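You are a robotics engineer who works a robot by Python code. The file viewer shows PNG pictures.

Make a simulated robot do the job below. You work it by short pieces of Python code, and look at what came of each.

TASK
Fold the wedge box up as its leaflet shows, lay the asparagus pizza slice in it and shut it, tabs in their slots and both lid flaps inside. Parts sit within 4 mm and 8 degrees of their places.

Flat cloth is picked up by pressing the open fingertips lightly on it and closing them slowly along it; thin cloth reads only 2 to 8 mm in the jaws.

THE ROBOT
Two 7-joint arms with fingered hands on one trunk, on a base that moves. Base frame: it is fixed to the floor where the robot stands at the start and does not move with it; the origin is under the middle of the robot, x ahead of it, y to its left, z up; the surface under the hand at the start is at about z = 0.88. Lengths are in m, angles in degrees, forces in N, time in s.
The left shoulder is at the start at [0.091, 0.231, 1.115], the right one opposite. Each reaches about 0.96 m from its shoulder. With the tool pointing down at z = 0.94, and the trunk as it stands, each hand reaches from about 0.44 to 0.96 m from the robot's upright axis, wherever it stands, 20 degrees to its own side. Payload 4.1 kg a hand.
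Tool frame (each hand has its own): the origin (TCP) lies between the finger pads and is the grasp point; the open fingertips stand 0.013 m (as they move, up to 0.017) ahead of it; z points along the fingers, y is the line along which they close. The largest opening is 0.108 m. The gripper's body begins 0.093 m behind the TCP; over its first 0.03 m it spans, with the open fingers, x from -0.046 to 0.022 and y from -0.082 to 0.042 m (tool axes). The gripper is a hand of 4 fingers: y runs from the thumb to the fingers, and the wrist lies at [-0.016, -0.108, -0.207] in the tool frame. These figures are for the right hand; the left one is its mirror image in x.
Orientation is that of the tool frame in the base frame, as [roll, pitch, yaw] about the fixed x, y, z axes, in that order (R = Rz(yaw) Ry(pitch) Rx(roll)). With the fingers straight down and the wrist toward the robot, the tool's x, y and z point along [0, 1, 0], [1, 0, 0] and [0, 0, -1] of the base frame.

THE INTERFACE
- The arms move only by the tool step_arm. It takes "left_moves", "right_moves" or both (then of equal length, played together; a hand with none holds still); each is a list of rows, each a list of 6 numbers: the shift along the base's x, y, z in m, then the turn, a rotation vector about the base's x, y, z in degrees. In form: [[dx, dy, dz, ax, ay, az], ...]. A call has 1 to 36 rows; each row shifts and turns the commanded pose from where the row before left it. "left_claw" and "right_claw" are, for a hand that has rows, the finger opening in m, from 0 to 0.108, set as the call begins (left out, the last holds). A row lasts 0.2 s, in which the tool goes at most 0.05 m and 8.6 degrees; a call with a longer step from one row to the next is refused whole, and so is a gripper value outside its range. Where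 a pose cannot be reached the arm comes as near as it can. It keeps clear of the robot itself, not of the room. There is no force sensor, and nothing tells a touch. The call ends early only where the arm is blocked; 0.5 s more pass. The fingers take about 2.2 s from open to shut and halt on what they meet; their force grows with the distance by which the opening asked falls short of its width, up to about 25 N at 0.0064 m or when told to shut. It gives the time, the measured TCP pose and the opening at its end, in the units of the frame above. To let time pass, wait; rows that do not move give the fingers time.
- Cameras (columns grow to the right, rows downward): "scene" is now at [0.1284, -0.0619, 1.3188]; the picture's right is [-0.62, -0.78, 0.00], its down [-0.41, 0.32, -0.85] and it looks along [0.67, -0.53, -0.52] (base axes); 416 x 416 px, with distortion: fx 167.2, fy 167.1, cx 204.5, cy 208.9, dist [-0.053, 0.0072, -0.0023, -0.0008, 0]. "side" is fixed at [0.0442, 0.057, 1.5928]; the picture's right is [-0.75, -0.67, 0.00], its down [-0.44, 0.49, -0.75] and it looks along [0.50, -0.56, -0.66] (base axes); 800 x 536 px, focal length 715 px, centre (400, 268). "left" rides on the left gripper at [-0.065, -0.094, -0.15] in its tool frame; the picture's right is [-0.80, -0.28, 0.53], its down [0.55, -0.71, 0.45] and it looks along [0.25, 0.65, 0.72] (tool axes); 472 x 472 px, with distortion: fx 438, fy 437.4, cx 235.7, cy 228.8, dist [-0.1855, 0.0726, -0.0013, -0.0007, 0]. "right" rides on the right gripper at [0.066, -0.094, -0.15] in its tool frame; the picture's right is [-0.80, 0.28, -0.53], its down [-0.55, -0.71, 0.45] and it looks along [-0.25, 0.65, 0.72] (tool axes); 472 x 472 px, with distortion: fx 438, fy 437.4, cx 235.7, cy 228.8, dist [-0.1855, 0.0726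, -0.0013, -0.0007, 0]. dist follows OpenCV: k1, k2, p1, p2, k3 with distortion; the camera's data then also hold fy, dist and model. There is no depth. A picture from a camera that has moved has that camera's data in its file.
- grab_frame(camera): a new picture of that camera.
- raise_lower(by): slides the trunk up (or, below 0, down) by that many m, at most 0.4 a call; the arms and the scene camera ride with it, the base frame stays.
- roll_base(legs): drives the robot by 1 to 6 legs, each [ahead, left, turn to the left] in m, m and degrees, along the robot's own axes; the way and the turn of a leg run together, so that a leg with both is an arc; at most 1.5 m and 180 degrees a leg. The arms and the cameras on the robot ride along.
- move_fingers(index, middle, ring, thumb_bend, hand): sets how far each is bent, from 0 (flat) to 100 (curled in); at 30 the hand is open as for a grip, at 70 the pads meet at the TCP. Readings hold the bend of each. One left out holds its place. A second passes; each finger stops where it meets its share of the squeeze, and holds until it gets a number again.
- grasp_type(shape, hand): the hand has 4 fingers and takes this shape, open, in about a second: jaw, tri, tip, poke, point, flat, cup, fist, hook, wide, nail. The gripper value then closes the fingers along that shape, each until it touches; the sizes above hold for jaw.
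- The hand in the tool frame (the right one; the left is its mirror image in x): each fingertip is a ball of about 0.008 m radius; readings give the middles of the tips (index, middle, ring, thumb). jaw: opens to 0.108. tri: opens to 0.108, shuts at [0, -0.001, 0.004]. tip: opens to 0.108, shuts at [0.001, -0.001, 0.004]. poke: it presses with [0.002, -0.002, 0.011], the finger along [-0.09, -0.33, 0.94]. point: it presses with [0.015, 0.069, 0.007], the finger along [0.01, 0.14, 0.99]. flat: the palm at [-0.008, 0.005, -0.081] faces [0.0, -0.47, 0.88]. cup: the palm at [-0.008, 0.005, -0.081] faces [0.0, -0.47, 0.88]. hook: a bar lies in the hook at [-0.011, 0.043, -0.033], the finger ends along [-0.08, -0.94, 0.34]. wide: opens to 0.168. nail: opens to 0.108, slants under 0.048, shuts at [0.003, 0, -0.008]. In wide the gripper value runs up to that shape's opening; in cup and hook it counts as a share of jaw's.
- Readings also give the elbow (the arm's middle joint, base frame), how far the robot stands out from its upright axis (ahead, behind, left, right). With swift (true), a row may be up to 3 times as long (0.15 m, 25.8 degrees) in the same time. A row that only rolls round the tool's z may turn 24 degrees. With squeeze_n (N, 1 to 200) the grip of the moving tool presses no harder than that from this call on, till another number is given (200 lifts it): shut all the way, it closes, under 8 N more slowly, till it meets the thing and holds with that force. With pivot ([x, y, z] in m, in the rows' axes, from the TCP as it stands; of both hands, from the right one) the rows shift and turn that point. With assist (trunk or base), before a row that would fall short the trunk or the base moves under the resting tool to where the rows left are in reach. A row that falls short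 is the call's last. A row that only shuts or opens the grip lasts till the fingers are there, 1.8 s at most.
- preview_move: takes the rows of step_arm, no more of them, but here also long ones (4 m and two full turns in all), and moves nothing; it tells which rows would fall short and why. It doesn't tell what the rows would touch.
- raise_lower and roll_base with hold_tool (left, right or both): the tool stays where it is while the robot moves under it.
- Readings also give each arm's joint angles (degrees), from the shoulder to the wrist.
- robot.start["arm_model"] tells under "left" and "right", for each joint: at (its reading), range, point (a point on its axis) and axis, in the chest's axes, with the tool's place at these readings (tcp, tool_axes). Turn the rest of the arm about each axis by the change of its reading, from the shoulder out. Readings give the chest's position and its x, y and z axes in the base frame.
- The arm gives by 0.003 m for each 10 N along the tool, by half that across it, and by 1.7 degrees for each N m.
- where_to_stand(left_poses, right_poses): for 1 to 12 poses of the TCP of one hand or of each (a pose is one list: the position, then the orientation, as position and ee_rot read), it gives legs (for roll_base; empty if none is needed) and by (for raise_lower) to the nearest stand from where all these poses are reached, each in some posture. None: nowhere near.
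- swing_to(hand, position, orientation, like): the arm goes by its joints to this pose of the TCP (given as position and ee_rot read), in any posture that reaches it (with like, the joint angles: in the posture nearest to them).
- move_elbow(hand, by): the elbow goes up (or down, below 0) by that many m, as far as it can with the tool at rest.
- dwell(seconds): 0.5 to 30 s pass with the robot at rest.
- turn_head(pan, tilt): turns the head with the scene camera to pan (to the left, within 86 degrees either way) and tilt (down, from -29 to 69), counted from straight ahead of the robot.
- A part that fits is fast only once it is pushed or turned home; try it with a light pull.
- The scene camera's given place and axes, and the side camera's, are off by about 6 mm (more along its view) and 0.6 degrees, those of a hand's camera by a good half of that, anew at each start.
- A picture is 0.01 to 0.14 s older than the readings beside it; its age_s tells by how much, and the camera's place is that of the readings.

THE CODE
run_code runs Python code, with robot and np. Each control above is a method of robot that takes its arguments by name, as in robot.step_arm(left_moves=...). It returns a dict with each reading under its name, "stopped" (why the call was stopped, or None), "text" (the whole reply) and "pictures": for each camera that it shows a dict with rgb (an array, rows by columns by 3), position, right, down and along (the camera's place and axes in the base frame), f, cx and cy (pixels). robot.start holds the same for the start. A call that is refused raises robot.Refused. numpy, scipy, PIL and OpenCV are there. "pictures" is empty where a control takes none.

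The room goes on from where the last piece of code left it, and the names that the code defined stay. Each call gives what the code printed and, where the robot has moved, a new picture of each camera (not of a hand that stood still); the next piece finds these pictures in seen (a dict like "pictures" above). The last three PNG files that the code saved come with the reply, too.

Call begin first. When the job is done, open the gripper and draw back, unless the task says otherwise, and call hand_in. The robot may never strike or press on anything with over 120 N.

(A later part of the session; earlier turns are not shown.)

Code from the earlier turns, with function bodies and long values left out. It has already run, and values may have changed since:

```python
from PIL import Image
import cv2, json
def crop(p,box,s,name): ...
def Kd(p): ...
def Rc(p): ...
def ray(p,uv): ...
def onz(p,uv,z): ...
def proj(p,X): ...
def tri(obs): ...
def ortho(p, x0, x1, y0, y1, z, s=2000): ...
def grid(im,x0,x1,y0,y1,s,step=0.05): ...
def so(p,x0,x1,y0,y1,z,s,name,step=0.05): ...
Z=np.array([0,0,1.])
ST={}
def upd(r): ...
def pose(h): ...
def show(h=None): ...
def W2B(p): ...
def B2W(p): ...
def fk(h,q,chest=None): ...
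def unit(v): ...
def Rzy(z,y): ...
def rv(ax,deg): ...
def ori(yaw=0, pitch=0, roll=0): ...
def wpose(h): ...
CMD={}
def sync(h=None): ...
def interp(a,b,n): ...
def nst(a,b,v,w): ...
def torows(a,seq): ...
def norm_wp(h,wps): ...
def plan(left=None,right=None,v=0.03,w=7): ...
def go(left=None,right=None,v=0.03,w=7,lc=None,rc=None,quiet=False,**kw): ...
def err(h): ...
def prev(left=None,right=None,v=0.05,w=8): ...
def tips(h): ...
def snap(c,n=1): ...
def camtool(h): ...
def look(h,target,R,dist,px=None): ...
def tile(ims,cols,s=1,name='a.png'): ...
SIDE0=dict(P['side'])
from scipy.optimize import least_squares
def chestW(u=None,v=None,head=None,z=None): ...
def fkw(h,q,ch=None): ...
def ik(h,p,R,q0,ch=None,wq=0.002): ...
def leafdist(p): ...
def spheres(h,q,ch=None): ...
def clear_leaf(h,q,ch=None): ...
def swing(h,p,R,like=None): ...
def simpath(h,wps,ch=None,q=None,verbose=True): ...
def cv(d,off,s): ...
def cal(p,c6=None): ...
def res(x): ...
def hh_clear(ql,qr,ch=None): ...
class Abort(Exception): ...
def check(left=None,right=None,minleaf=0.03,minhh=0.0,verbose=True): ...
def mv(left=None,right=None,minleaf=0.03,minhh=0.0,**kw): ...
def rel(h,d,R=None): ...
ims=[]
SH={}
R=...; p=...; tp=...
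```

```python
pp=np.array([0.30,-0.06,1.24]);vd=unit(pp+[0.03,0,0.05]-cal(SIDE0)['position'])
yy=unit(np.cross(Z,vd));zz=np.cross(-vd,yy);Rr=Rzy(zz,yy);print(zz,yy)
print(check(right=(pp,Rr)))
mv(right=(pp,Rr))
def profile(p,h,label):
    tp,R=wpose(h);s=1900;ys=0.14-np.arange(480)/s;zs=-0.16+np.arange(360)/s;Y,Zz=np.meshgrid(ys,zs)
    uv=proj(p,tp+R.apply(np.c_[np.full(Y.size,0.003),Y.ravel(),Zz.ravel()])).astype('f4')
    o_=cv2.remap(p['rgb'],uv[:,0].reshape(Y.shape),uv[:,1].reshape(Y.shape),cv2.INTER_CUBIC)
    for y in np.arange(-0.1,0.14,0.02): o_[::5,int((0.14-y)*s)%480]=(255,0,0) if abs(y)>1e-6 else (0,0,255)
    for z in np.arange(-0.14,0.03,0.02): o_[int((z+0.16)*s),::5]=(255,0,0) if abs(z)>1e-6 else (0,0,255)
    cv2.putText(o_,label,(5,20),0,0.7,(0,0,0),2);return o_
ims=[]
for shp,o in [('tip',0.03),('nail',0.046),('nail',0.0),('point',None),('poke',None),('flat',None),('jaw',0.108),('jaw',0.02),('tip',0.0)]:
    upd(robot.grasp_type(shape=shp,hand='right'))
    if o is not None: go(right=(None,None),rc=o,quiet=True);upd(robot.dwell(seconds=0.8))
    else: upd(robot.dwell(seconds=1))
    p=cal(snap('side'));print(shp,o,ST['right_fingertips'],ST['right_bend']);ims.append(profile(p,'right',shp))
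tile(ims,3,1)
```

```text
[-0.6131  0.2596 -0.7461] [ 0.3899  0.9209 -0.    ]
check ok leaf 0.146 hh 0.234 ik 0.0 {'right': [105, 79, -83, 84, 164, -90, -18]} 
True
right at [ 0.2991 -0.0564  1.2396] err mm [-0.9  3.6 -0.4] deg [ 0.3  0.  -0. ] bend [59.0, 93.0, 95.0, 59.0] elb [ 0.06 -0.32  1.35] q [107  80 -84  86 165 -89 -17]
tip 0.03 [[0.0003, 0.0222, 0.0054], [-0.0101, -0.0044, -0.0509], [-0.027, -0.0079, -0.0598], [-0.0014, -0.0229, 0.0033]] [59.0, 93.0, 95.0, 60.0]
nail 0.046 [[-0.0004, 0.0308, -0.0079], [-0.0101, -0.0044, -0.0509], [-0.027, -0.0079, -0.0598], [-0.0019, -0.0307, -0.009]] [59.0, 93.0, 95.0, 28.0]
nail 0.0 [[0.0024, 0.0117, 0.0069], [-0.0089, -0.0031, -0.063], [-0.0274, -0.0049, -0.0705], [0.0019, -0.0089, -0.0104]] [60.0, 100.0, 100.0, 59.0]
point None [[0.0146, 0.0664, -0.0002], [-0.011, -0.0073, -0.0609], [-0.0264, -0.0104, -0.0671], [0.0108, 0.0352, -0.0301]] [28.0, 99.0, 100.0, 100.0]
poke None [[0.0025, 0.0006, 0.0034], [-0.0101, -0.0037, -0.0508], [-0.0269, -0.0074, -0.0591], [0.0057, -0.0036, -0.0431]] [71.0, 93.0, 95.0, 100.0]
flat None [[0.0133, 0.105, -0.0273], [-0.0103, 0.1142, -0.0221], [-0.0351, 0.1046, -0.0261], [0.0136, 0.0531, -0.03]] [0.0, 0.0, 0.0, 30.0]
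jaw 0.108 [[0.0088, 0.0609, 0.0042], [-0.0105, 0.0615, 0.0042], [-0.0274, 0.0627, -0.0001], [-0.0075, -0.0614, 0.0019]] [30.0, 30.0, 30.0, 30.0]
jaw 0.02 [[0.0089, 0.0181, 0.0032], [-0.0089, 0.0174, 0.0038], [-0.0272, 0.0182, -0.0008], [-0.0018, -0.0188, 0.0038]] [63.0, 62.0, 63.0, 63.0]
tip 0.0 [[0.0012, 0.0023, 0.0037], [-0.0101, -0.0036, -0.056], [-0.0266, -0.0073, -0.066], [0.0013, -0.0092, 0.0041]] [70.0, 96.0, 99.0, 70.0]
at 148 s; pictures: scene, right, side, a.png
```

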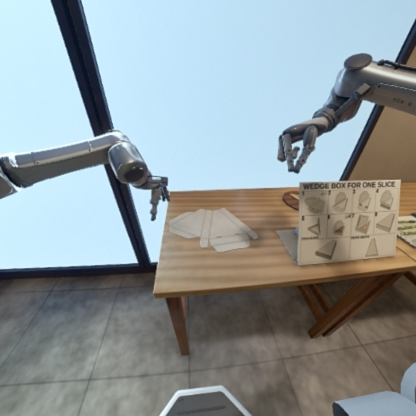

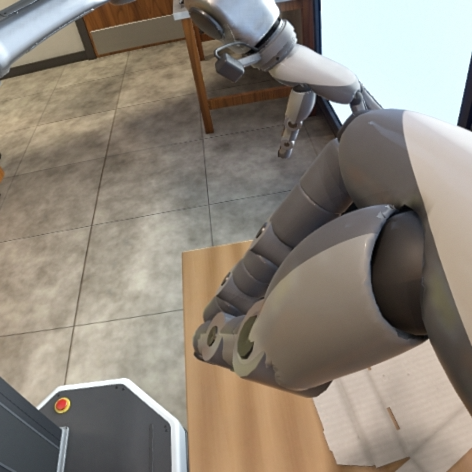

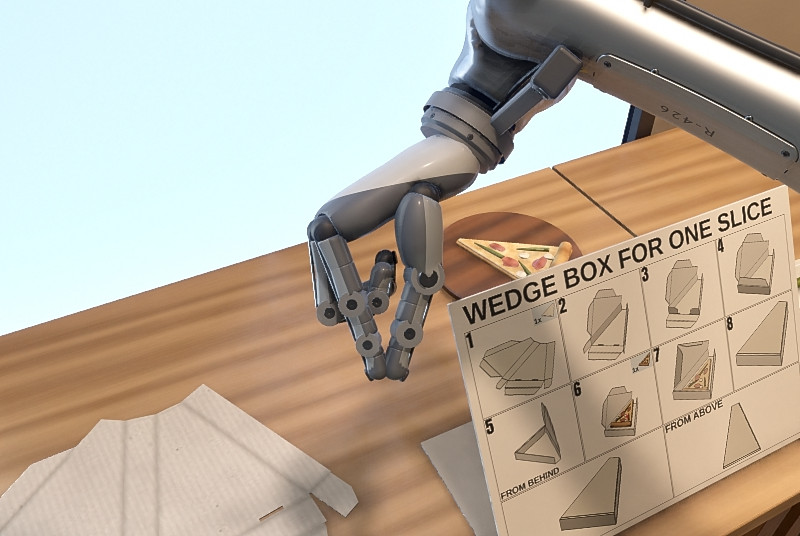

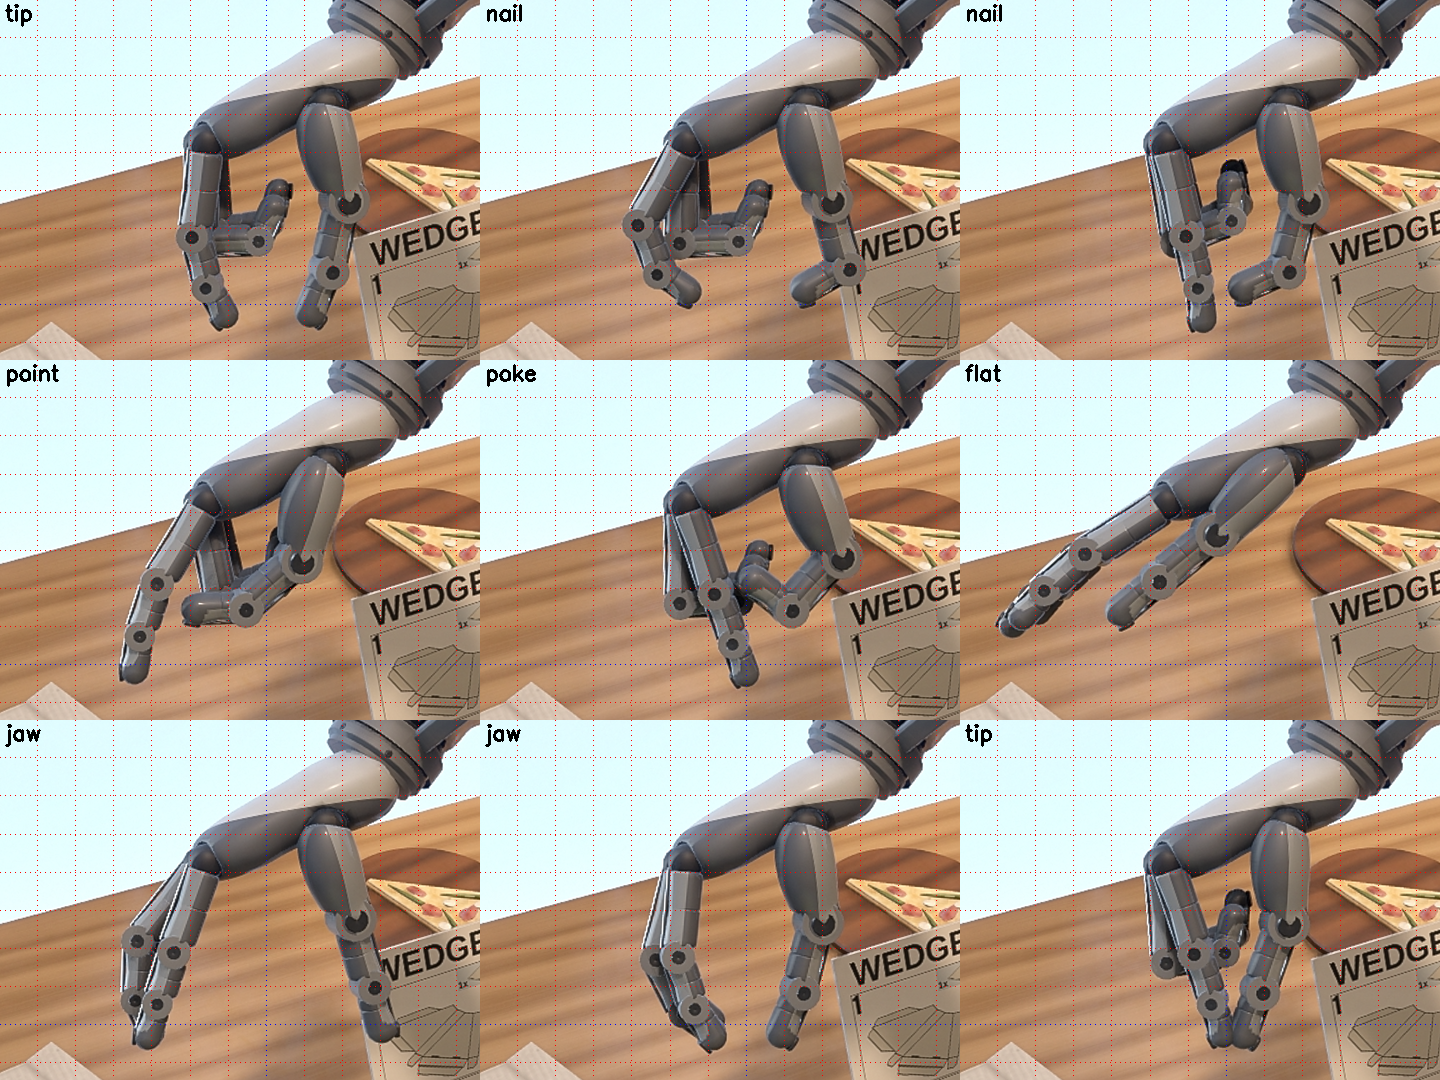

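```python
def px2b(pts): return np.array([[0.81-r/3300-0.5515,0.17-c/3300+0.1017,0] for c,r in pts])
PAN={
'base':(None,None,px2b([(613,853),(1182,853),(958,182),(835,182)])),
'R':('base',px2b([(958,182),(1184,849)]),px2b([(958,182),(1062,142),(1293,806),(1186,845)])),
'eR':('R',px2b([(1290,808),(1188,845)]),px2b([(1188,845),(1290,808),(1324,908),(1313,974),(1240,1001)])),
'L':('base',px2b([(611,849),(835,182)]),px2b([(835,182),(725,145),(500,815),(610,848)])),
'eL':('L',px2b([(608,848),(503,815)]),px2b([(608,848),(503,815),(470,912),(484,978),(552,1002)])),
'lid':('L',px2b([(503,805),(725,145)]),px2b([(725,145),(654,82),(76,459),(505,798)])),
'fS':('lid',px2b([(92,447),(532,160)]),px2b([(532,160),(368,145),(88,326),(77,385),(92,447)])),
'fB':('lid',px2b([(483,779),(93,476)]),px2b([(93,476),(77,540),(86,598),(331,786),(483,779)])),
'B':('base',px2b([(1181,853),(613,853)]),px2b([(613,853),(1181,853),(1181,973),(613,973)])),
's':('B',px2b([(1181,973),(613,973)]),px2b([(622,973),(1169,973),(1163,990),(628,990)])),
'I':('s',px2b([(1181,990),(613,990)]),px2b([(628,990),(1163,990),(1124,1103),(1072,1103),(1066,1110),(991,1110),(985,1103),(806,1103),(800,1110),(724,1110),(718,1103),(670,1103)])),
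'sl1':('base',px2b([(1181,853),(613,853)]),px2b([(717,830),(810,830),(810,843),(717,843)])),
'sl2':('base',px2b([(1181,853),(613,853)]),px2b([(984,830),(1077,830),(1077,843),(984,843)])),
}
BX=dict(u=0.39,v=0.085,yaw=0,z=0.880,rx=0,ry=0)
def ptf(name,bx):
    par,hg,poly=PAN[name]
    if par is None: return (rv(Z,bx['yaw'])*rv([1,0,0],bx.get('rx',0))*rv([0,1,0],bx.get('ry',0))).as_matrix(),np.array([bx['u'],bx['v'],bx['z']])
    R,t=ptf(par,bx);ax=unit(hg[1]-hg[0])
    if np.cross(ax,poly.mean(0)-hg[0])[2]<0: ax=-ax
    Ri=rv(ax,bx.get(name,0)).as_matrix()
    return R@Ri,R@(hg[0]-Ri@hg[0])+t
def ppoly(name,bx): R,t=ptf(name,bx);return PAN[name][2]@R.T+t
def hinge(name,bx):
    # origin, direction along, outward (in panel), inner normal ; in W
    par,hg,poly=PAN[name];R,t=ptf(name,bx);a=unit(hg[1]-hg[0]);o=np.cross(Z,a)
    if o@(poly.mean(0)-hg[0])<0:o=-o
    return R@hg[0]+t,R@a,R@o,R@Z
def overlay(p,bx=None,s=2,box=None,pts=None):
    p=cal(p);im=cv2.resize(p['rgb'],None,fx=s,fy=s,interpolation=cv2.INTER_CUBIC)
    if bx:
        for n in PAN:
            Q=ppoly(n,bx);Q=np.vstack([np.linspace(Q[i],Q[(i+1)%len(Q)],6) for i in range(len(Q))])
            Xc=(Q-p['position'])@Rc(p).T
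            if (Xc[:,2]<0.02).any() or (np.abs(Xc[:,:2]/Xc[:,2:])>1.5).any(): continue
            uv=(proj(p,Q)+0.5)*s-0.5;cv2.polylines(im,[np.round(uv*8).astype(np.int32)],True,(0,90,255),1,cv2.LINE_AA,3)
    if pts is not None:
        for uv in (proj(p,pts)+0.5)*s-0.5: cv2.circle(im,tuple(int(x) for x in uv),3,(255,0,0),-1)
    if box: im=im[int(box[1]*s):int(box[3]*s),int(box[0]*s):int(box[2]*s)]
    return im
def save(im,name='a.png'): Image.fromarray(im).save(name)
def fitbox(obs,free,bx=None):
    # obs: list of (picture, panel, vertex index, (col,row))
    bx=dict(bx or BX)
    def f(x):
        b=dict(bx);b.update(zip(free,x));return np.concatenate([proj(cal(p),ppoly(n,b)[i])[0]-np.array(uv) for p,n,i,uv in obs])
    s=least_squares(f,[bx.get(k,0) for k in free],x_scale=[0.002 if k in 'uvz' else 1 for k in free]);bx.update(zip(free,[round(float(x),4) for x in s.x]));print({k:bx[k] for k in free},'res',np.round(s.fun,1));return bx
ps=snap('side');pr=snap('right');pl=snap('left')
BX=fitbox([(ps,'R',1,(203,384)),(ps,'lid',1,(103,418)),(ps,'eR',4,(346,517))],['u','v','yaw'])
print('table corner',onz(cal(pr),[(182.5,251.5),(188,470),(250,240)],0.878),onz(cal(pl),[(159,138),(385,470)],0.878))
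tile([overlay(pr,BX,1.5),overlay(pl,BX,1.5)],2)
```

```text
{'u': 0.432, 'v': 0.0485, 'yaw': 7.3731} res [ 0.8 -0.8 -1.   0.3  0.2  0.3]
table corner [[ 0.2044  0.3354  0.878 ]
 [ 0.2021 -0.0088  0.878 ]
 [ 0.3166  0.3355  0.878 ]] [[0.8616 0.3294 0.878 ]
 [0.3822 0.3349 0.878 ]]
at 148 s; pictures: a.png
```

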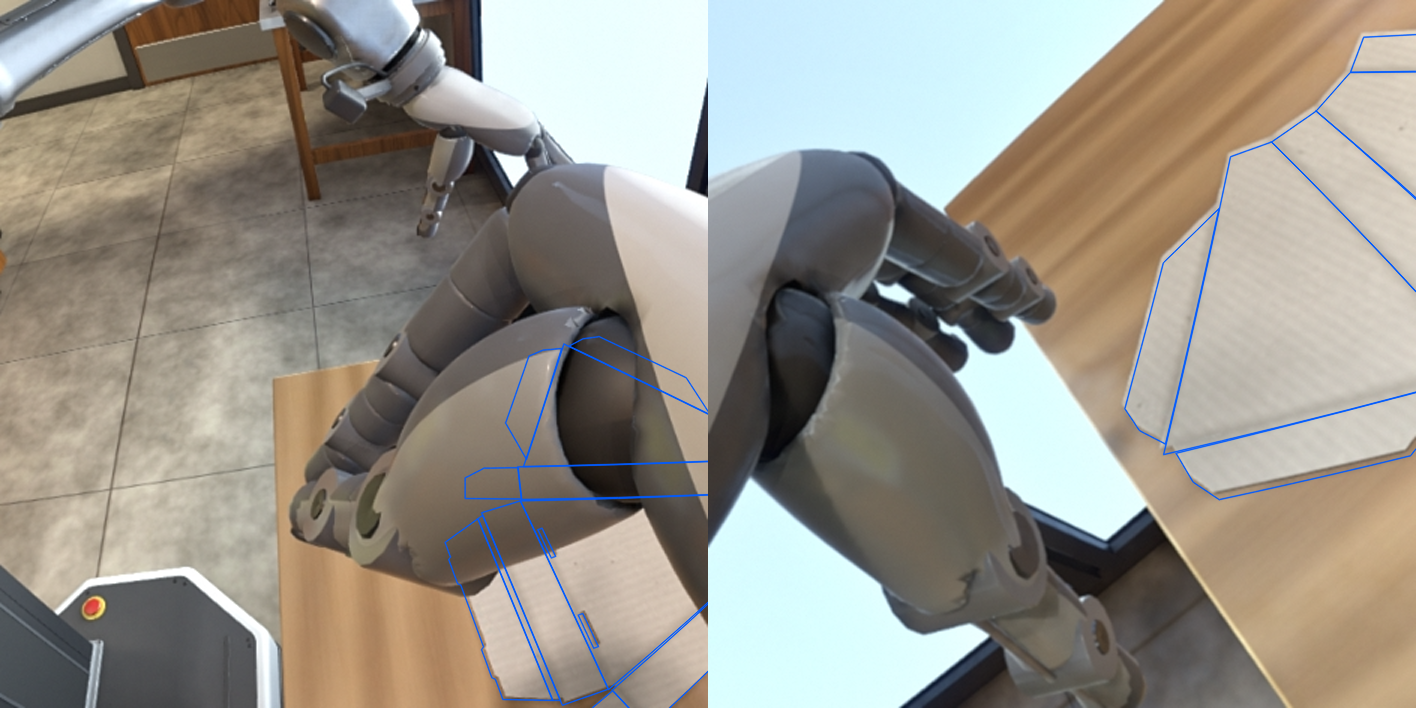

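```python
TABZ=0.878;TU=0.203;TV=0.335
def bw(p,bx=None):
    R,t=ptf('base',bx or BX);return R@np.array(p,float)+t
def trim(h,n=2,tol=0.0007):
    for i in range(n):
        t=CMD[h];p,R=wpose(h)
        if np.linalg.norm(p-t[0])<tol and np.degrees((R*t[1].inv()).magnitude())<0.4: break
        sync(h);go(**{h:t},quiet=True)
def shape(h,s,o=None):
    upd(robot.grasp_type(shape=s,hand=h))
    if o is not None: claw(h,o)
def claw(h,o,**kw):
    go(**{h:(None,None),h[0]+'c':o},quiet=True,**kw);upd(robot.dwell(seconds=0.6))
def roll(du,dv,turn=0):
    hd=ST['robot x, y, heading'][2]+21;d=rv(Z,-hd).apply([du,dv,0])
    r=upd(robot.roll_base(legs=[[float(d[0]),float(d[1]),float(turn)]]));sync();print('chest',chestW()[0],'head',ST['robot x, y, heading'][2]+21)
def touch(h,step=0.001,press=0.003,maxd=0.02,d=(0,0,-1),thr=0.0012):
    # step along d until the tool lags, then press by 'press' beyond the contact
    d=unit(d);e0=(wpose(h)[0]-CMD[h][0])@d;log=[]
    for i in range(int(maxd/step)):
        go(**{h:rel(h,d*step)},quiet=True);lag=e0-(wpose(h)[0]-CMD[h][0])@d;log.append(round(lag*1000,1))
        if lag>thr:
            if abs(press-lag)>0.0002: go(**{h:rel(h,d*(press-lag))},quiet=True)
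            print('touch',log,'tips z',tips(h)[:,2]);return True
    print('no touch',log);return False
shape('right','nail',0.046)
mv(right=((0.36,-0.10,1.25),ori(40)))
roll(-0.07,0)
Rl=ori(BX['yaw']-10,1);p0=bw((0.115,0.06,0))
mv(left=[(p0+[0,0,0.08],Rl),(p0+[0,0,0.02],Rl)]);trim('left');err('left')
touch('left',press=0.0035)
def dragpose(h,b0,b1):
    p,R=CMD[h];d=rv(Z,b1['yaw']-b0['yaw'])
    return (np.array([b1['u'],b1['v'],0])+d.apply(p-[b0['u'],b0['v'],0]),d*R)
B1=dict(BX,u=0.30,v=0.13,yaw=-4)
mv(left=dragpose('left',BX,B1),v=0.012);BX=B1
save(overlay(snap('left'),BX,1.5))
```

```text
right at [ 0.3596 -0.0983  1.2505] err mm [-0.4  1.7  0.5] deg [-0.1  0.1  0.2] bend [59.0, 93.0, 95.0, 31.0] elb [-0.   -0.34  1.36] q [114  90 -82 111 117 -67   7]
chest [-0.2832  0.2053  1.1701] head -0.10000000000000142
left at [0.5366 0.1214 0.9007] err mm [-1.7 -1.4  0.7] deg [-0.  -0.2 -0.3] bend [30.0, 30.0, 30.0, 31.0] elb [0.18 0.37 1.16] q [  88   11  -74   33 -118   56 -136]
left at [0.5386 0.1222 0.8992] err mm [ 0.2 -0.5 -0.8] deg [ 0.2 -0.  -0.3] bend [30.0, 30.0, 30.0, 31.0] elb [0.18 0.37 1.16] q [  87   10  -73   32 -118   56 -136]
touch [np.float64(0.0), np.float64(-0.7), np.float64(-1.7), np.float64(-0.7), np.float64(0.2), np.float64(1.0), np.float64(0.5), np.float64(1.4)] tips z [0.8898 0.8899 0.8941 0.8885]
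left at [0.4187 0.1815 0.894 ] err mm [-0.2 -0.3  4.1] deg [-0.1  0.  -0.3] bend [30.0, 31.0, 30.0, 36.0] elb [0.18 0.52 1.17] q [  83   33  -78   79 -122   59 -122]
at 168 s; pictures: scene, right, left, side, a.png
```

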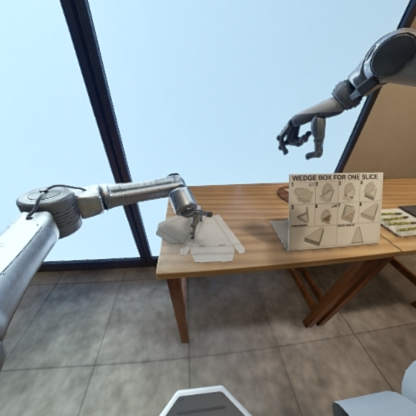

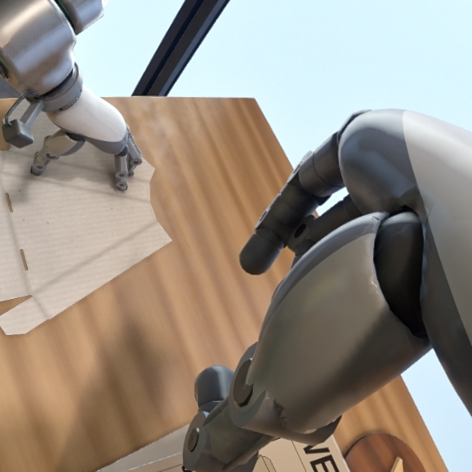

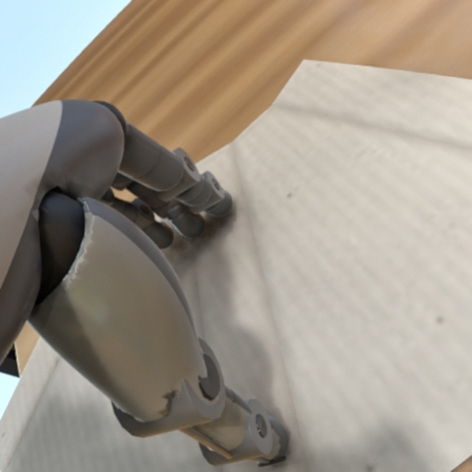

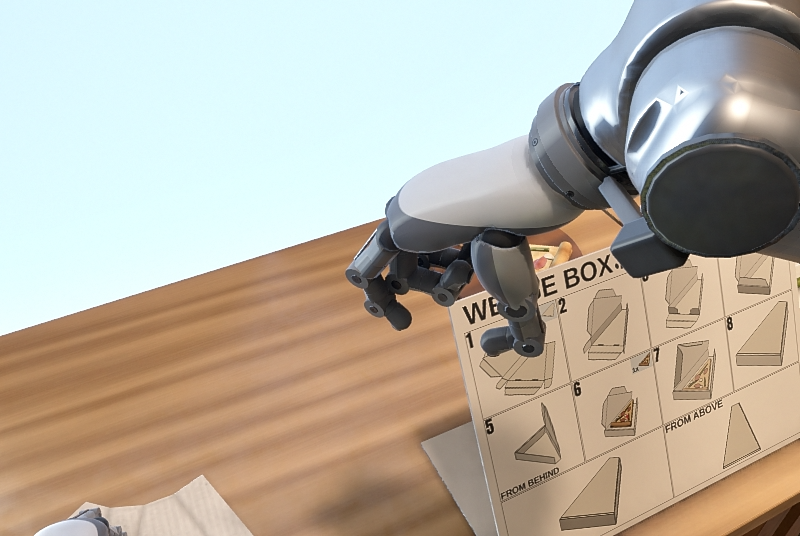

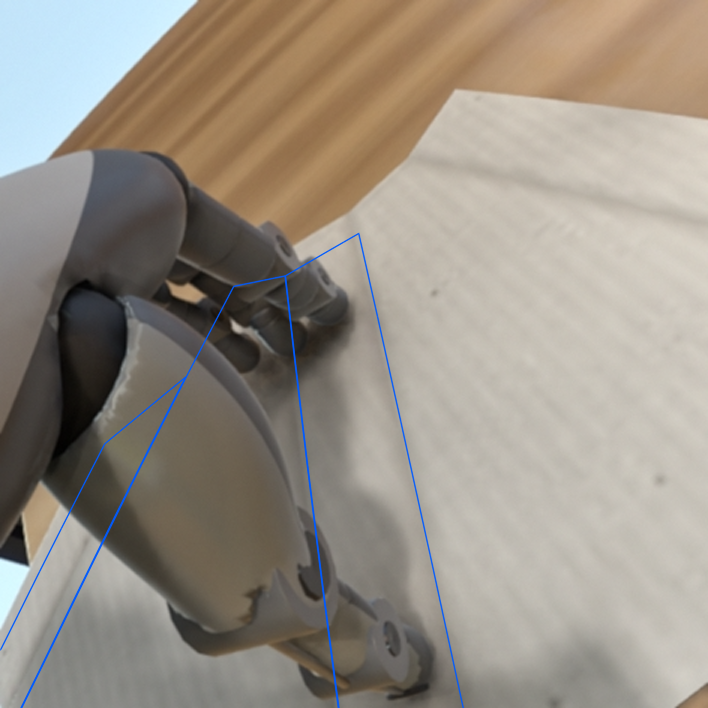

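```python
def overlay(p,bx=None,s=2,box=None,pts=None,only=None):
    p=cal(p);im=cv2.resize(p['rgb'],None,fx=s,fy=s,interpolation=cv2.INTER_CUBIC)
    def line(Q,col):
        Xc=(Q-p['position'])@Rc(p).T;ok=(Xc[:,2]>0.02)&(np.abs(Xc[:,:2]/Xc[:,2:]).max(1)<(1.6 if p['cam']=='scene' else 0.8))
        uv=np.round(np.clip((proj(p,Q)+0.5)*s-0.5,-9000,9000)*8).astype(int)
        for i in range(len(Q)-1):
            if ok[i] and ok[i+1]: cv2.line(im,tuple(int(x) for x in uv[i]),tuple(int(x) for x in uv[i+1]),col,1,cv2.LINE_AA,3)
    if bx:
        for n in (only or PAN):
            Q=ppoly(n,bx);line(np.vstack([np.linspace(Q[i],Q[(i+1)%len(Q)],10) for i in range(len(Q))]),(0,90,255))
    if pts is not None:
        for uv in (proj(p,pts)+0.5)*s-0.5: cv2.circle(im,tuple(int(x) for x in uv),3,(255,0,0),-1)
    if box: im=im[int(box[1]*s):int(box[3]*s),int(box[0]*s):int(box[2]*s)]
    return im
pr=snap('right');pl=snap('left')
BX=fitbox([(pr,'R',1,(173,241)),(pr,'eR',2,(25,334)),(pl,'R',1,(303.5,59.5))],['u','v','yaw'])
B1=dict(BX,u=0.215,v=0.155,yaw=-10)
mv(left=dragpose('left',BX,B1),v=0.008);BX=B1
pr=snap('right');pl=snap('left')
tile([overlay(pr,BX,1.5),overlay(pl,BX,1.5)],2)
```

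```text
{'u': 0.313, 'v': 0.1239, 'yaw': -2.9416} res [-0.3 -0.8  0.5 -0.4  0.5 -0.1]
left at [0.3285 0.1997 0.8934] err mm [1.2 0.2 3.5] deg [-0.1 -0.1  0.1] bend [30.0, 30.0, 30.0, 36.0] elb [0.16 0.57 1.18] q [  82   41  -79  100 -126   62 -115]
at 173 s; pictures: scene, left, side, a.png
```

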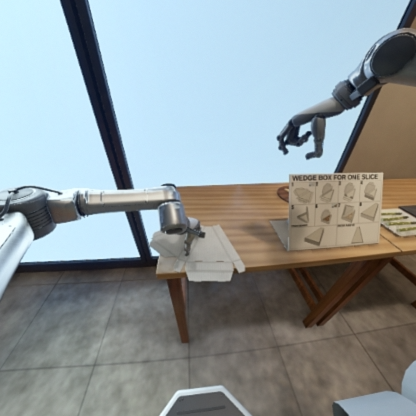

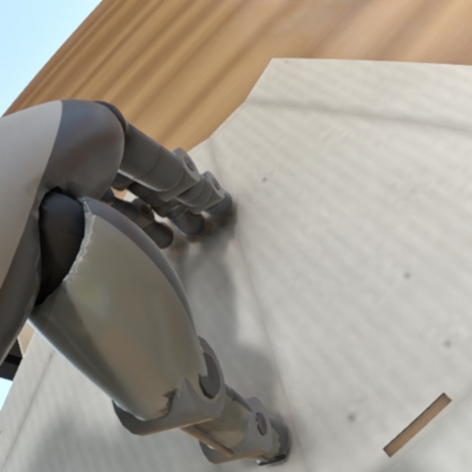

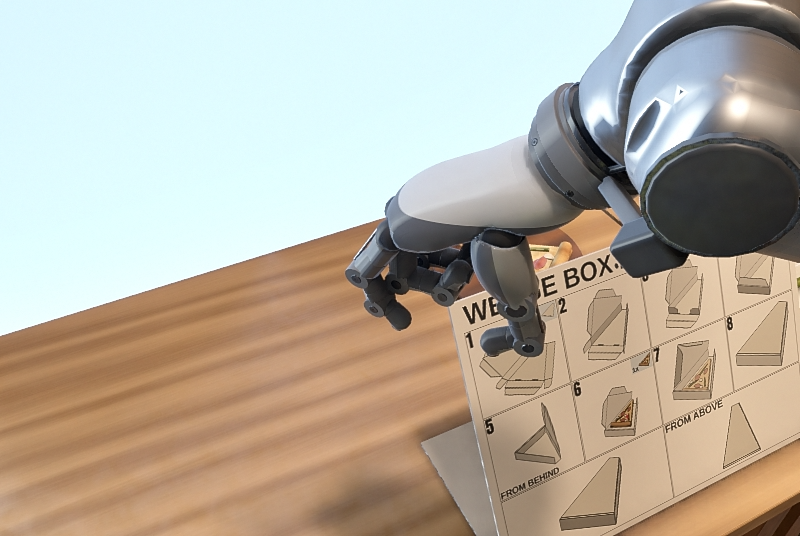

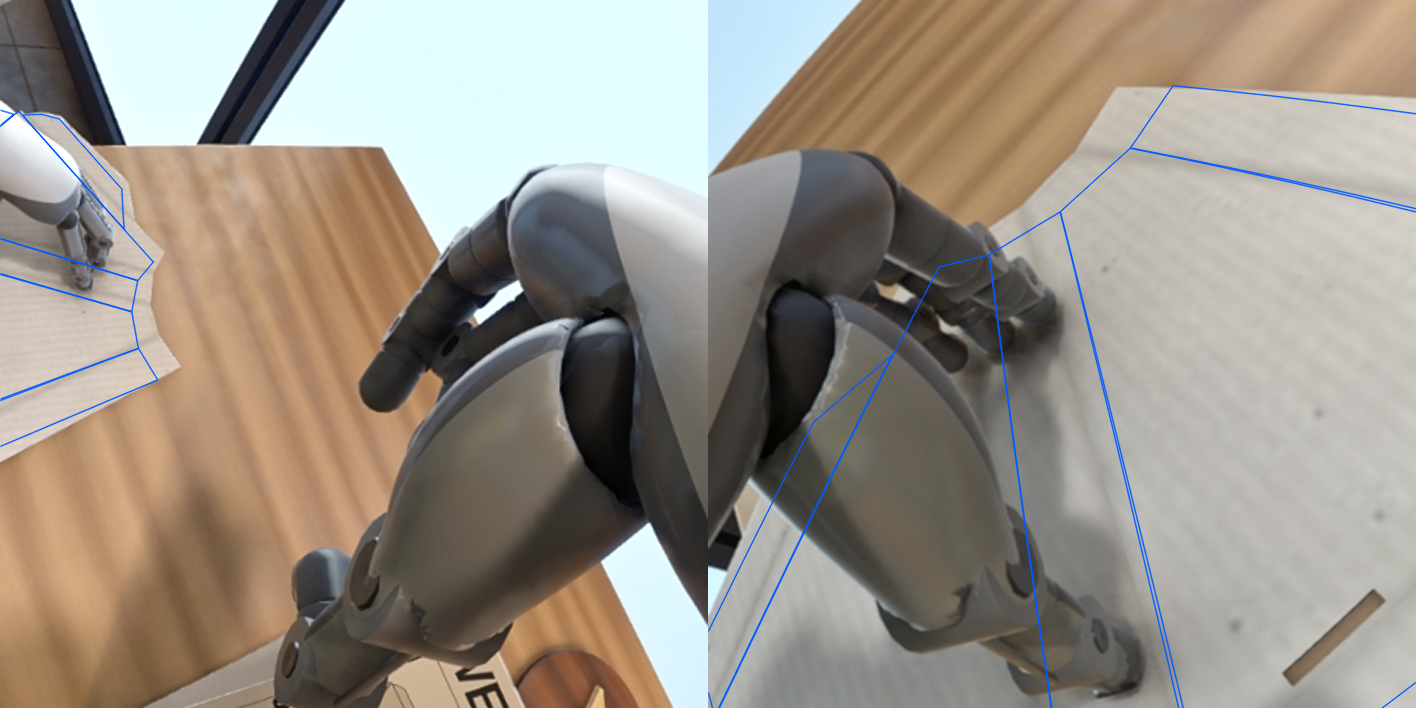

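```python
def ctr(name,bx,i,j): Q=ppoly(name,bx);return (Q[i]+Q[j])/2
def fitbox(obs,free,bx=None):
    bx=dict(bx or BX)
    def pt(n,i,b): return ppoly(n,b)[i] if np.isscalar(i) else ctr(n,b,*i)
    def f(x):
        b=dict(bx);b.update(zip(free,x));return np.concatenate([proj(cal(p),pt(n,i,b))[0]-np.array(uv) for p,n,i,uv in obs])
    s=least_squares(f,[bx.get(k,0) for k in free],x_scale=[0.002 if k in('u','v','z') else 1 for k in free]);bx.update(zip(free,[round(float(x),4) for x in s.x]));print({k:bx[k] for k in free},'res',np.round(s.fun,1));return bx
BX=fitbox([(pl,'R',1,(272,58)),(pl,'sl1',(0,3),(386,452.5)),(pl,'sl1',(1,2),(447.5,396.5)),(pr,'R',1,(120,245))],['u','v','yaw'])
def link2(a,c,l1,l2,side):
    d=c-a;L=min(np.linalg.norm(d),l1+l2-1e-5);e=unit(d);x=(l1*l1-l2*l2+L*L)/(2*L);hh=np.sqrt(max(l1*l1-x*x,0))
    n=np.array([0,e[2],-e[1]]);return a+e*x+unit(n)*hh*side
def handlocal(h,ft=None):
    # spheres (x,y,z,r) and labels in the tool frame
    m=1 if h=='right' else -1;ft=np.array(ST[h+'_fingertips'] if ft is None else ft,float)*[m,1,1];S=[];N=[]
    def seg(a,b,r,n,lab):
        for k in np.linspace(0,1,n): S.append(np.r_[np.array(a)+(np.array(b)-np.array(a))*k,r]);N.append(lab)
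    for i,(mcp,l1,l2) in enumerate((((0.009,0.033,-0.087),0.051,0.046),((-0.012,0.036,-0.09),0.058,0.05),((-0.034,0.03,-0.093),0.056,0.048))):
        mcp=np.array(mcp);L=np.linalg.norm(ft[i]-mcp);l2=l2*np.interp(L,[0.05,0.09,0.097],[0.8,0.93,1])
        pip=link2(mcp,ft[i],l1,l2,1);dip=link2(pip,ft[i],0.029+0.002*(i>0),0.0185+0.002*(i>0),1)
        seg(mcp,pip,0.0095,6,'f%dp'%i);seg(pip,dip,0.009,4,'f%dm'%i);seg(dip,ft[i],0.008,4,'f%dd'%i);N[-1]='f%dtip'%i
    b=np.array([0.004,-0.033,-0.107]);t=ft[3];L=np.linalg.norm(t-b)
    l2=np.interp(L,[0.06,0.098,0.112],[0.04,0.05,0.06]);mcp=link2(b,t,0.055,l2,-1);ip=link2(mcp,t,0.036,0.025,-1)
    seg(b,mcp,0.015,6,'tp');seg(mcp,ip,0.010,4,'tm');seg(ip,t,0.009,4,'td');N[-1]='ttip';S[-1][3]=0.008
    for x in(0.006,-0.012,-0.032): seg((x,0.028,-0.094),(x*0.6-0.006,-0.055,-0.132),0.017,6,'palm')
    seg((-0.016,-0.07,-0.152),(-0.016,-0.08,-0.166),0.036,2,'ring');seg((-0.016,-0.108,-0.207),(-0.016,-0.13,-0.235),0.056,2,'wrist')
    seg((0.02,-0.09,-0.165),(0.066,-0.098,-0.155),0.012,3,'cam');seg((0.068,-0.098,-0.156),(0.07,-0.102,-0.162),0.021,2,'cam')
    S=np.array(S);S[:,0]*=m;return S,N
def handW(h,ps,ft=None):
    S,N=handlocal(h,ft);S=S.copy();S[:,:3]=ps[0]+ps[1].apply(S[:,:3]);return S,N
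def hh2(pl_,pr_,ftl=None,ftr=None):
    A,NA=handW('left',pl_,ftl);B,NB=handW('right',pr_,ftr)
    D=np.linalg.norm(A[:,None,:3]-B[None,:,:3],axis=2)-A[:,3:4]-B[None,:,3];i,j=np.unravel_index(D.argmin(),D.shape);return round(D[i,j]*1000),NA[i],NB[j]
def pdist(P3,name,bx):
    R,t=ptf(name,bx);L=(P3-t)@R;poly=(PAN[name][2][:,:2]*1000).astype('f4')
    d=np.array([max(-cv2.pointPolygonTest(poly,(float(x*1000),float(y*1000)),True),0)/1000 for x,y,_ in L]);return np.hypot(d,L[:,2])
def hb(h,ps,bx,ft=None,lim=6):
    S,N=handW(h,ps,ft);out={}
    for n in PAN:
        if n[:2]=='sl' or n=='s': continue
        d=pdist(S[:,:3],n,bx)-S[:,3];o={}
        for k in np.argsort(d):
            if d[k]*1000<lim and N[k] not in o and len(o)<3: o[N[k]]=round(d[k]*1000)
        if o: out[n]=o
    dx=np.maximum(TU-S[:,0],0);dy=np.maximum(S[:,1]-TV,0);dz=np.maximum(S[:,2]-TABZ,0);d=np.sqrt(dx**2+dy**2+dz**2)-S[:,3]
    if d.min()*1000<lim: out['table']={N[d.argmin()]:round(d.min()*1000)}
    return out
upd(robot.move_fingers(index=93,hand='right'));upd(robot.dwell(seconds=1));print(ST['right_fingertips'],ST['right_bend'])
p=snap('side');S,N=handW('right',wpose('right'));save(overlay(p,None,2,(300,50,700,400),S[:,:3]))
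```

```text
{'u': 0.2362, 'v': 0.1477, 'yaw': -5.576} res [ 1.5  0.5 -0.4  0.4  0.3 -0.7  0.6 -2.1]
[[0.0037, -0.0162, -0.0478], [-0.0108, -0.0033, -0.0511], [-0.027, -0.0081, -0.0586], [-0.0021, -0.0321, -0.0095]] [93.0, 93.0, 95.0, 28.0]
at 178 s; pictures: scene, right, side, a.png
```

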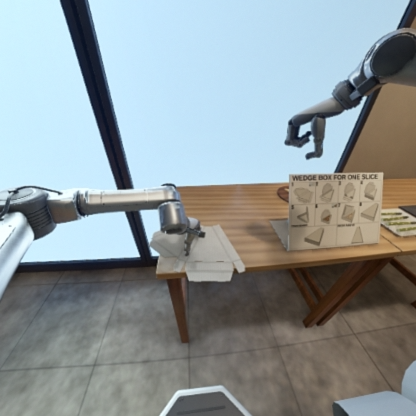

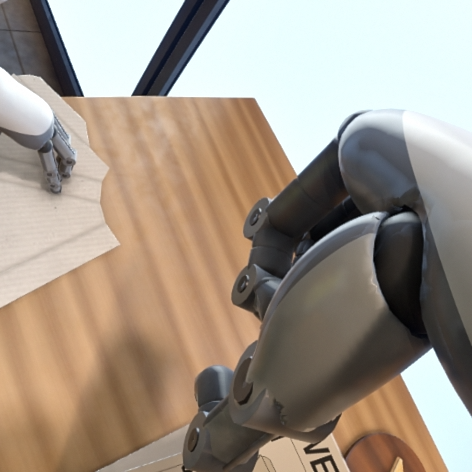

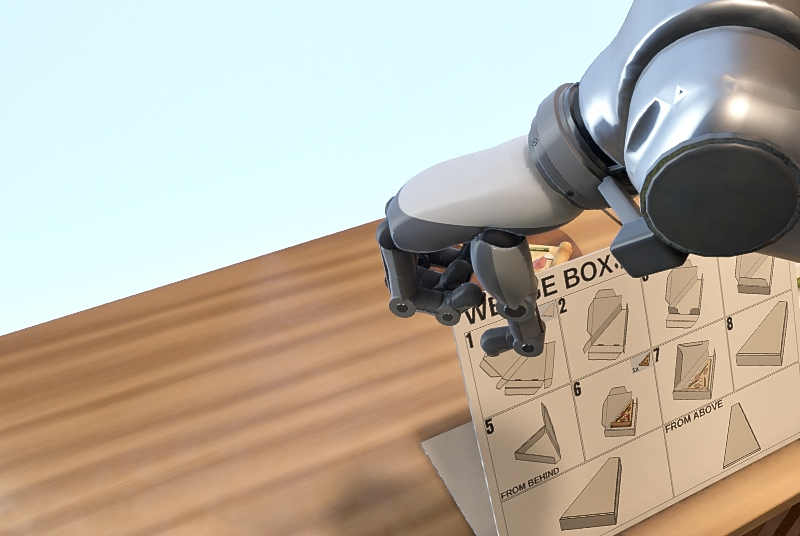

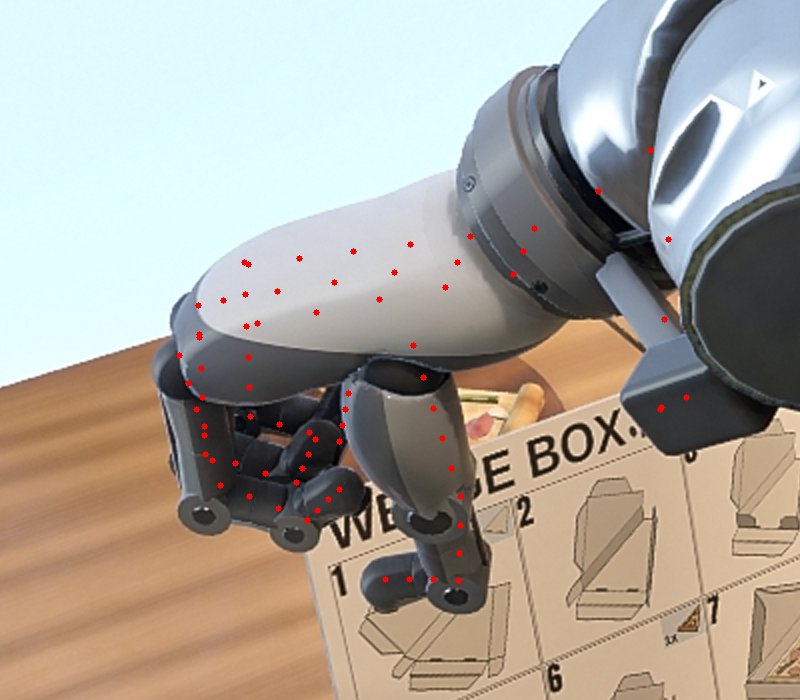

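```python
B1=dict(BX,u=0.185,v=0.16,yaw=-17)
mv(left=dragpose('left',BX,B1),v=0.006,w=1.5);BX=B1
mv(left=rel('left',(0,0,0.012)),v=0.004)
mv(left=rel('left',(0,0,0.08)))
roll(-0.10,-0.02)
t=look('right',bw((0.05,-0.03,0)),ori(10,-5),0.42,px=(130,260));print(t[0])
mv(left=((0.25,0.38,1.05),ori(-20)),right=t)
pr=snap('right');pl=snap('left')
tile([overlay(pr,BX,1.5),overlay(pl,BX,1.5)],2)
```

```text
left at [0.286  0.1936 0.8931] err mm [1.6 0.8 3.2] deg [-0.1 -0.1 -0.1] bend [30.0, 29.0, 30.0, 36.0] elb [0.16 0.59 1.19] q [  82   44  -80  106 -124   57 -121]
left at [0.2872 0.1921 0.9007] err mm [ 2.8 -0.6 -1.2] deg [-0.2 -0.1 -0. ] bend [30.0, 30.0, 30.0, 23.0] elb [0.16 0.59 1.19] q [  82   44  -80  107 -124   57 -122]
left at [0.285  0.1907 0.9803] err mm [ 0.5 -2.  -1.6] deg [-0.2 -0.1 -0. ] bend [30.0, 30.0, 30.0, 23.0] elb [0.15 0.59 1.24] q [  89   47  -76  107 -114   61 -125]
chest [-0.3817  0.1849  1.1692] head 0.10000000000000142
[0.1249 0.0727 1.0971]
left at [0.2491 0.3826 1.0502] err mm [-0.9  2.6  0.2] deg [-0.1 -0.1  0.2] bend [30.0, 30.0, 30.0, 23.0] elb [-0.05  0.7   1.27] q [  86   72  -74  102  -98   59 -146]
right at [0.1253 0.0746 1.0971] err mm [ 0.4  1.9 -0. ] deg [-0.1 -0.2  0.2] bend [93.0, 93.0, 95.0, 28.0] elb [-0.05 -0.29  1.37] q [111  69 -92 142  76 -69  91]
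at 189 s; pictures: scene, right, left, side, a.png
```

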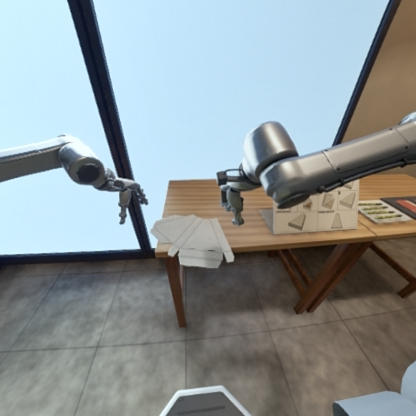

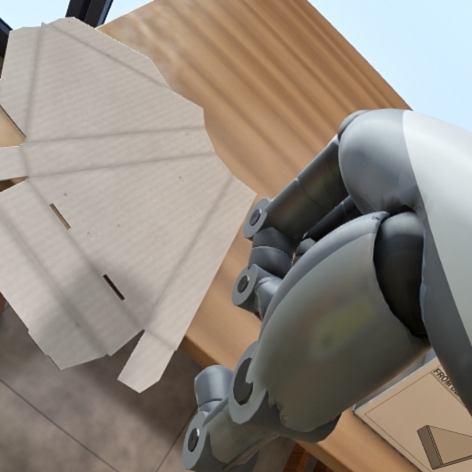

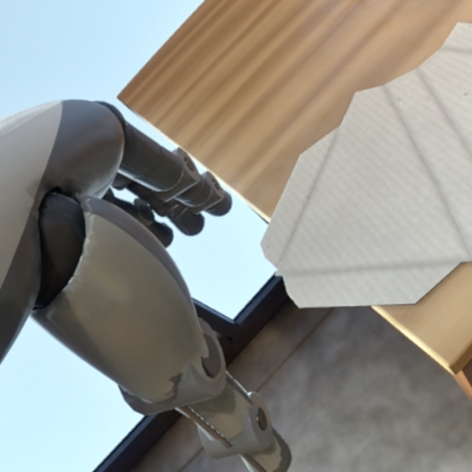

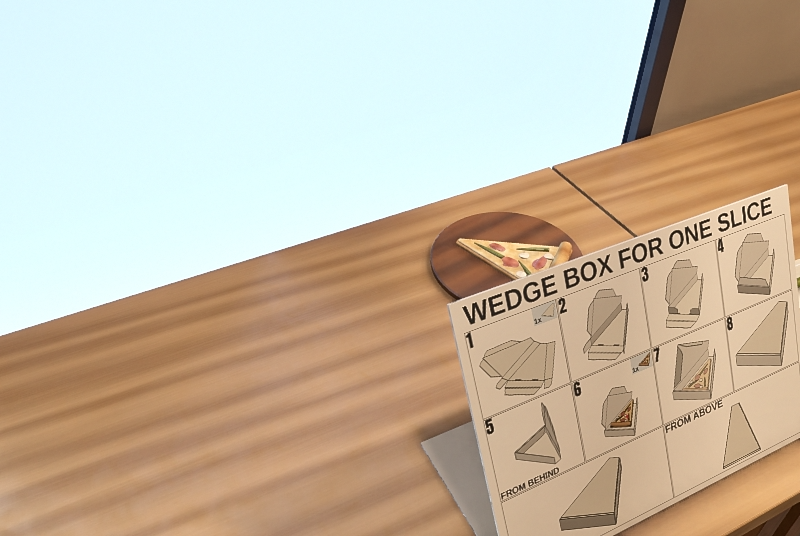

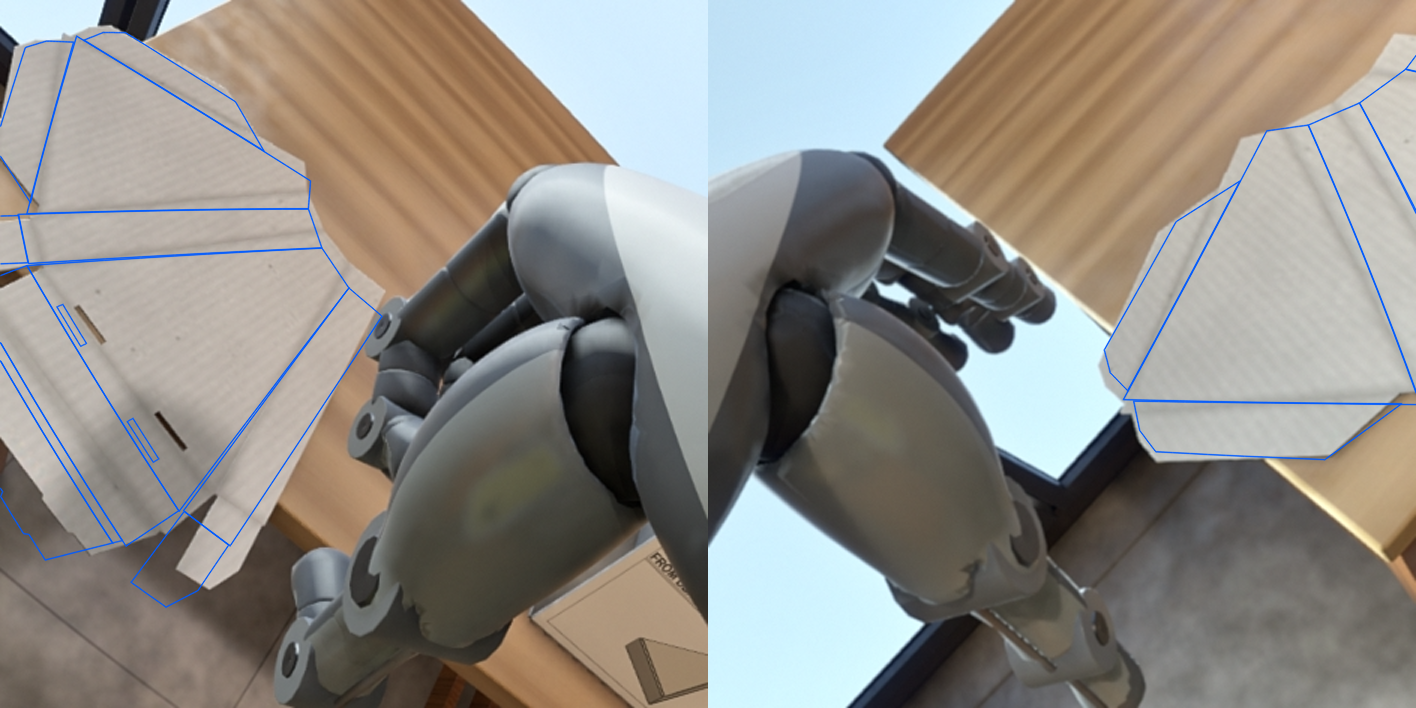

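```python
BX=fitbox([(pr,'R',1,(257,194.5)),(pr,'lid',1,(203,108)),(pr,'eR',0,(143.5,329)),(pr,'eR',4,(117.5,379)),(pr,'sl1',(0,3),(52,204.5)),(pr,'sl2',(1,2),(122.5,299)),(pl,'lid',1,(356,91)),(pl,'fB',3,(414,304))],['u','v','yaw','z'])
print('edge',onz(cal(pr),[(186,335),(300,440)],TABZ),onz(cal(pl),[(372,306),(454,374)],TABZ))
print(ppoly('R',BX))
shape('left','jaw',0.06);print(ST['left_fingertips'],ST['left_bend'])
def attip(h,i,P3,R,ft=None): return (np.array(P3)-R.apply((ST[h+'_fingertips'] if ft is None else ft)[i]),R)
def foldpt(name,bx,ang,s,rad,off):
    o,a,out,n=hinge(name,dict(bx,**{name:ang}));return o+a*s+out*rad+n*off
o,a,out,n=hinge('R',BX);print(o,a,out,n)
```

```text
{'u': 0.198, 'v': 0.1515, 'yaw': -12.0031, 'z': 0.8798} res [ 0.  -0.2  0.8  0.4  1.2  1.4 -1.6 -0.3 -0.4 -1.6  1.2  0.1 -0.2  1.5  0.5 -0.3]
edge [[ 0.2056  0.0307  0.878 ]
 [ 0.1962 -0.1296  0.878 ]] [[0.2787 0.3361 0.878 ]
 [0.2002 0.3363 0.878 ]]
[[0.393  0.091  0.8798]
 [0.3983 0.0577 0.8798]
 [0.187  0.031  0.8798]
 [0.1821 0.0652 0.8798]]
[[-0.0088, 0.0383, 0.0043], [0.0105, 0.0374, 0.0043], [0.027, 0.0385, -0.0003], [0.0038, -0.0383, 0.0027]] [48.0, 48.0, 48.0, 48.0]
[0.393  0.091  0.8798] [-0.9931 -0.1169  0.    ] [ 0.1169 -0.9931  0.    ] [0. 0. 1.]
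at 193 s; pictures: scene, left, side
```

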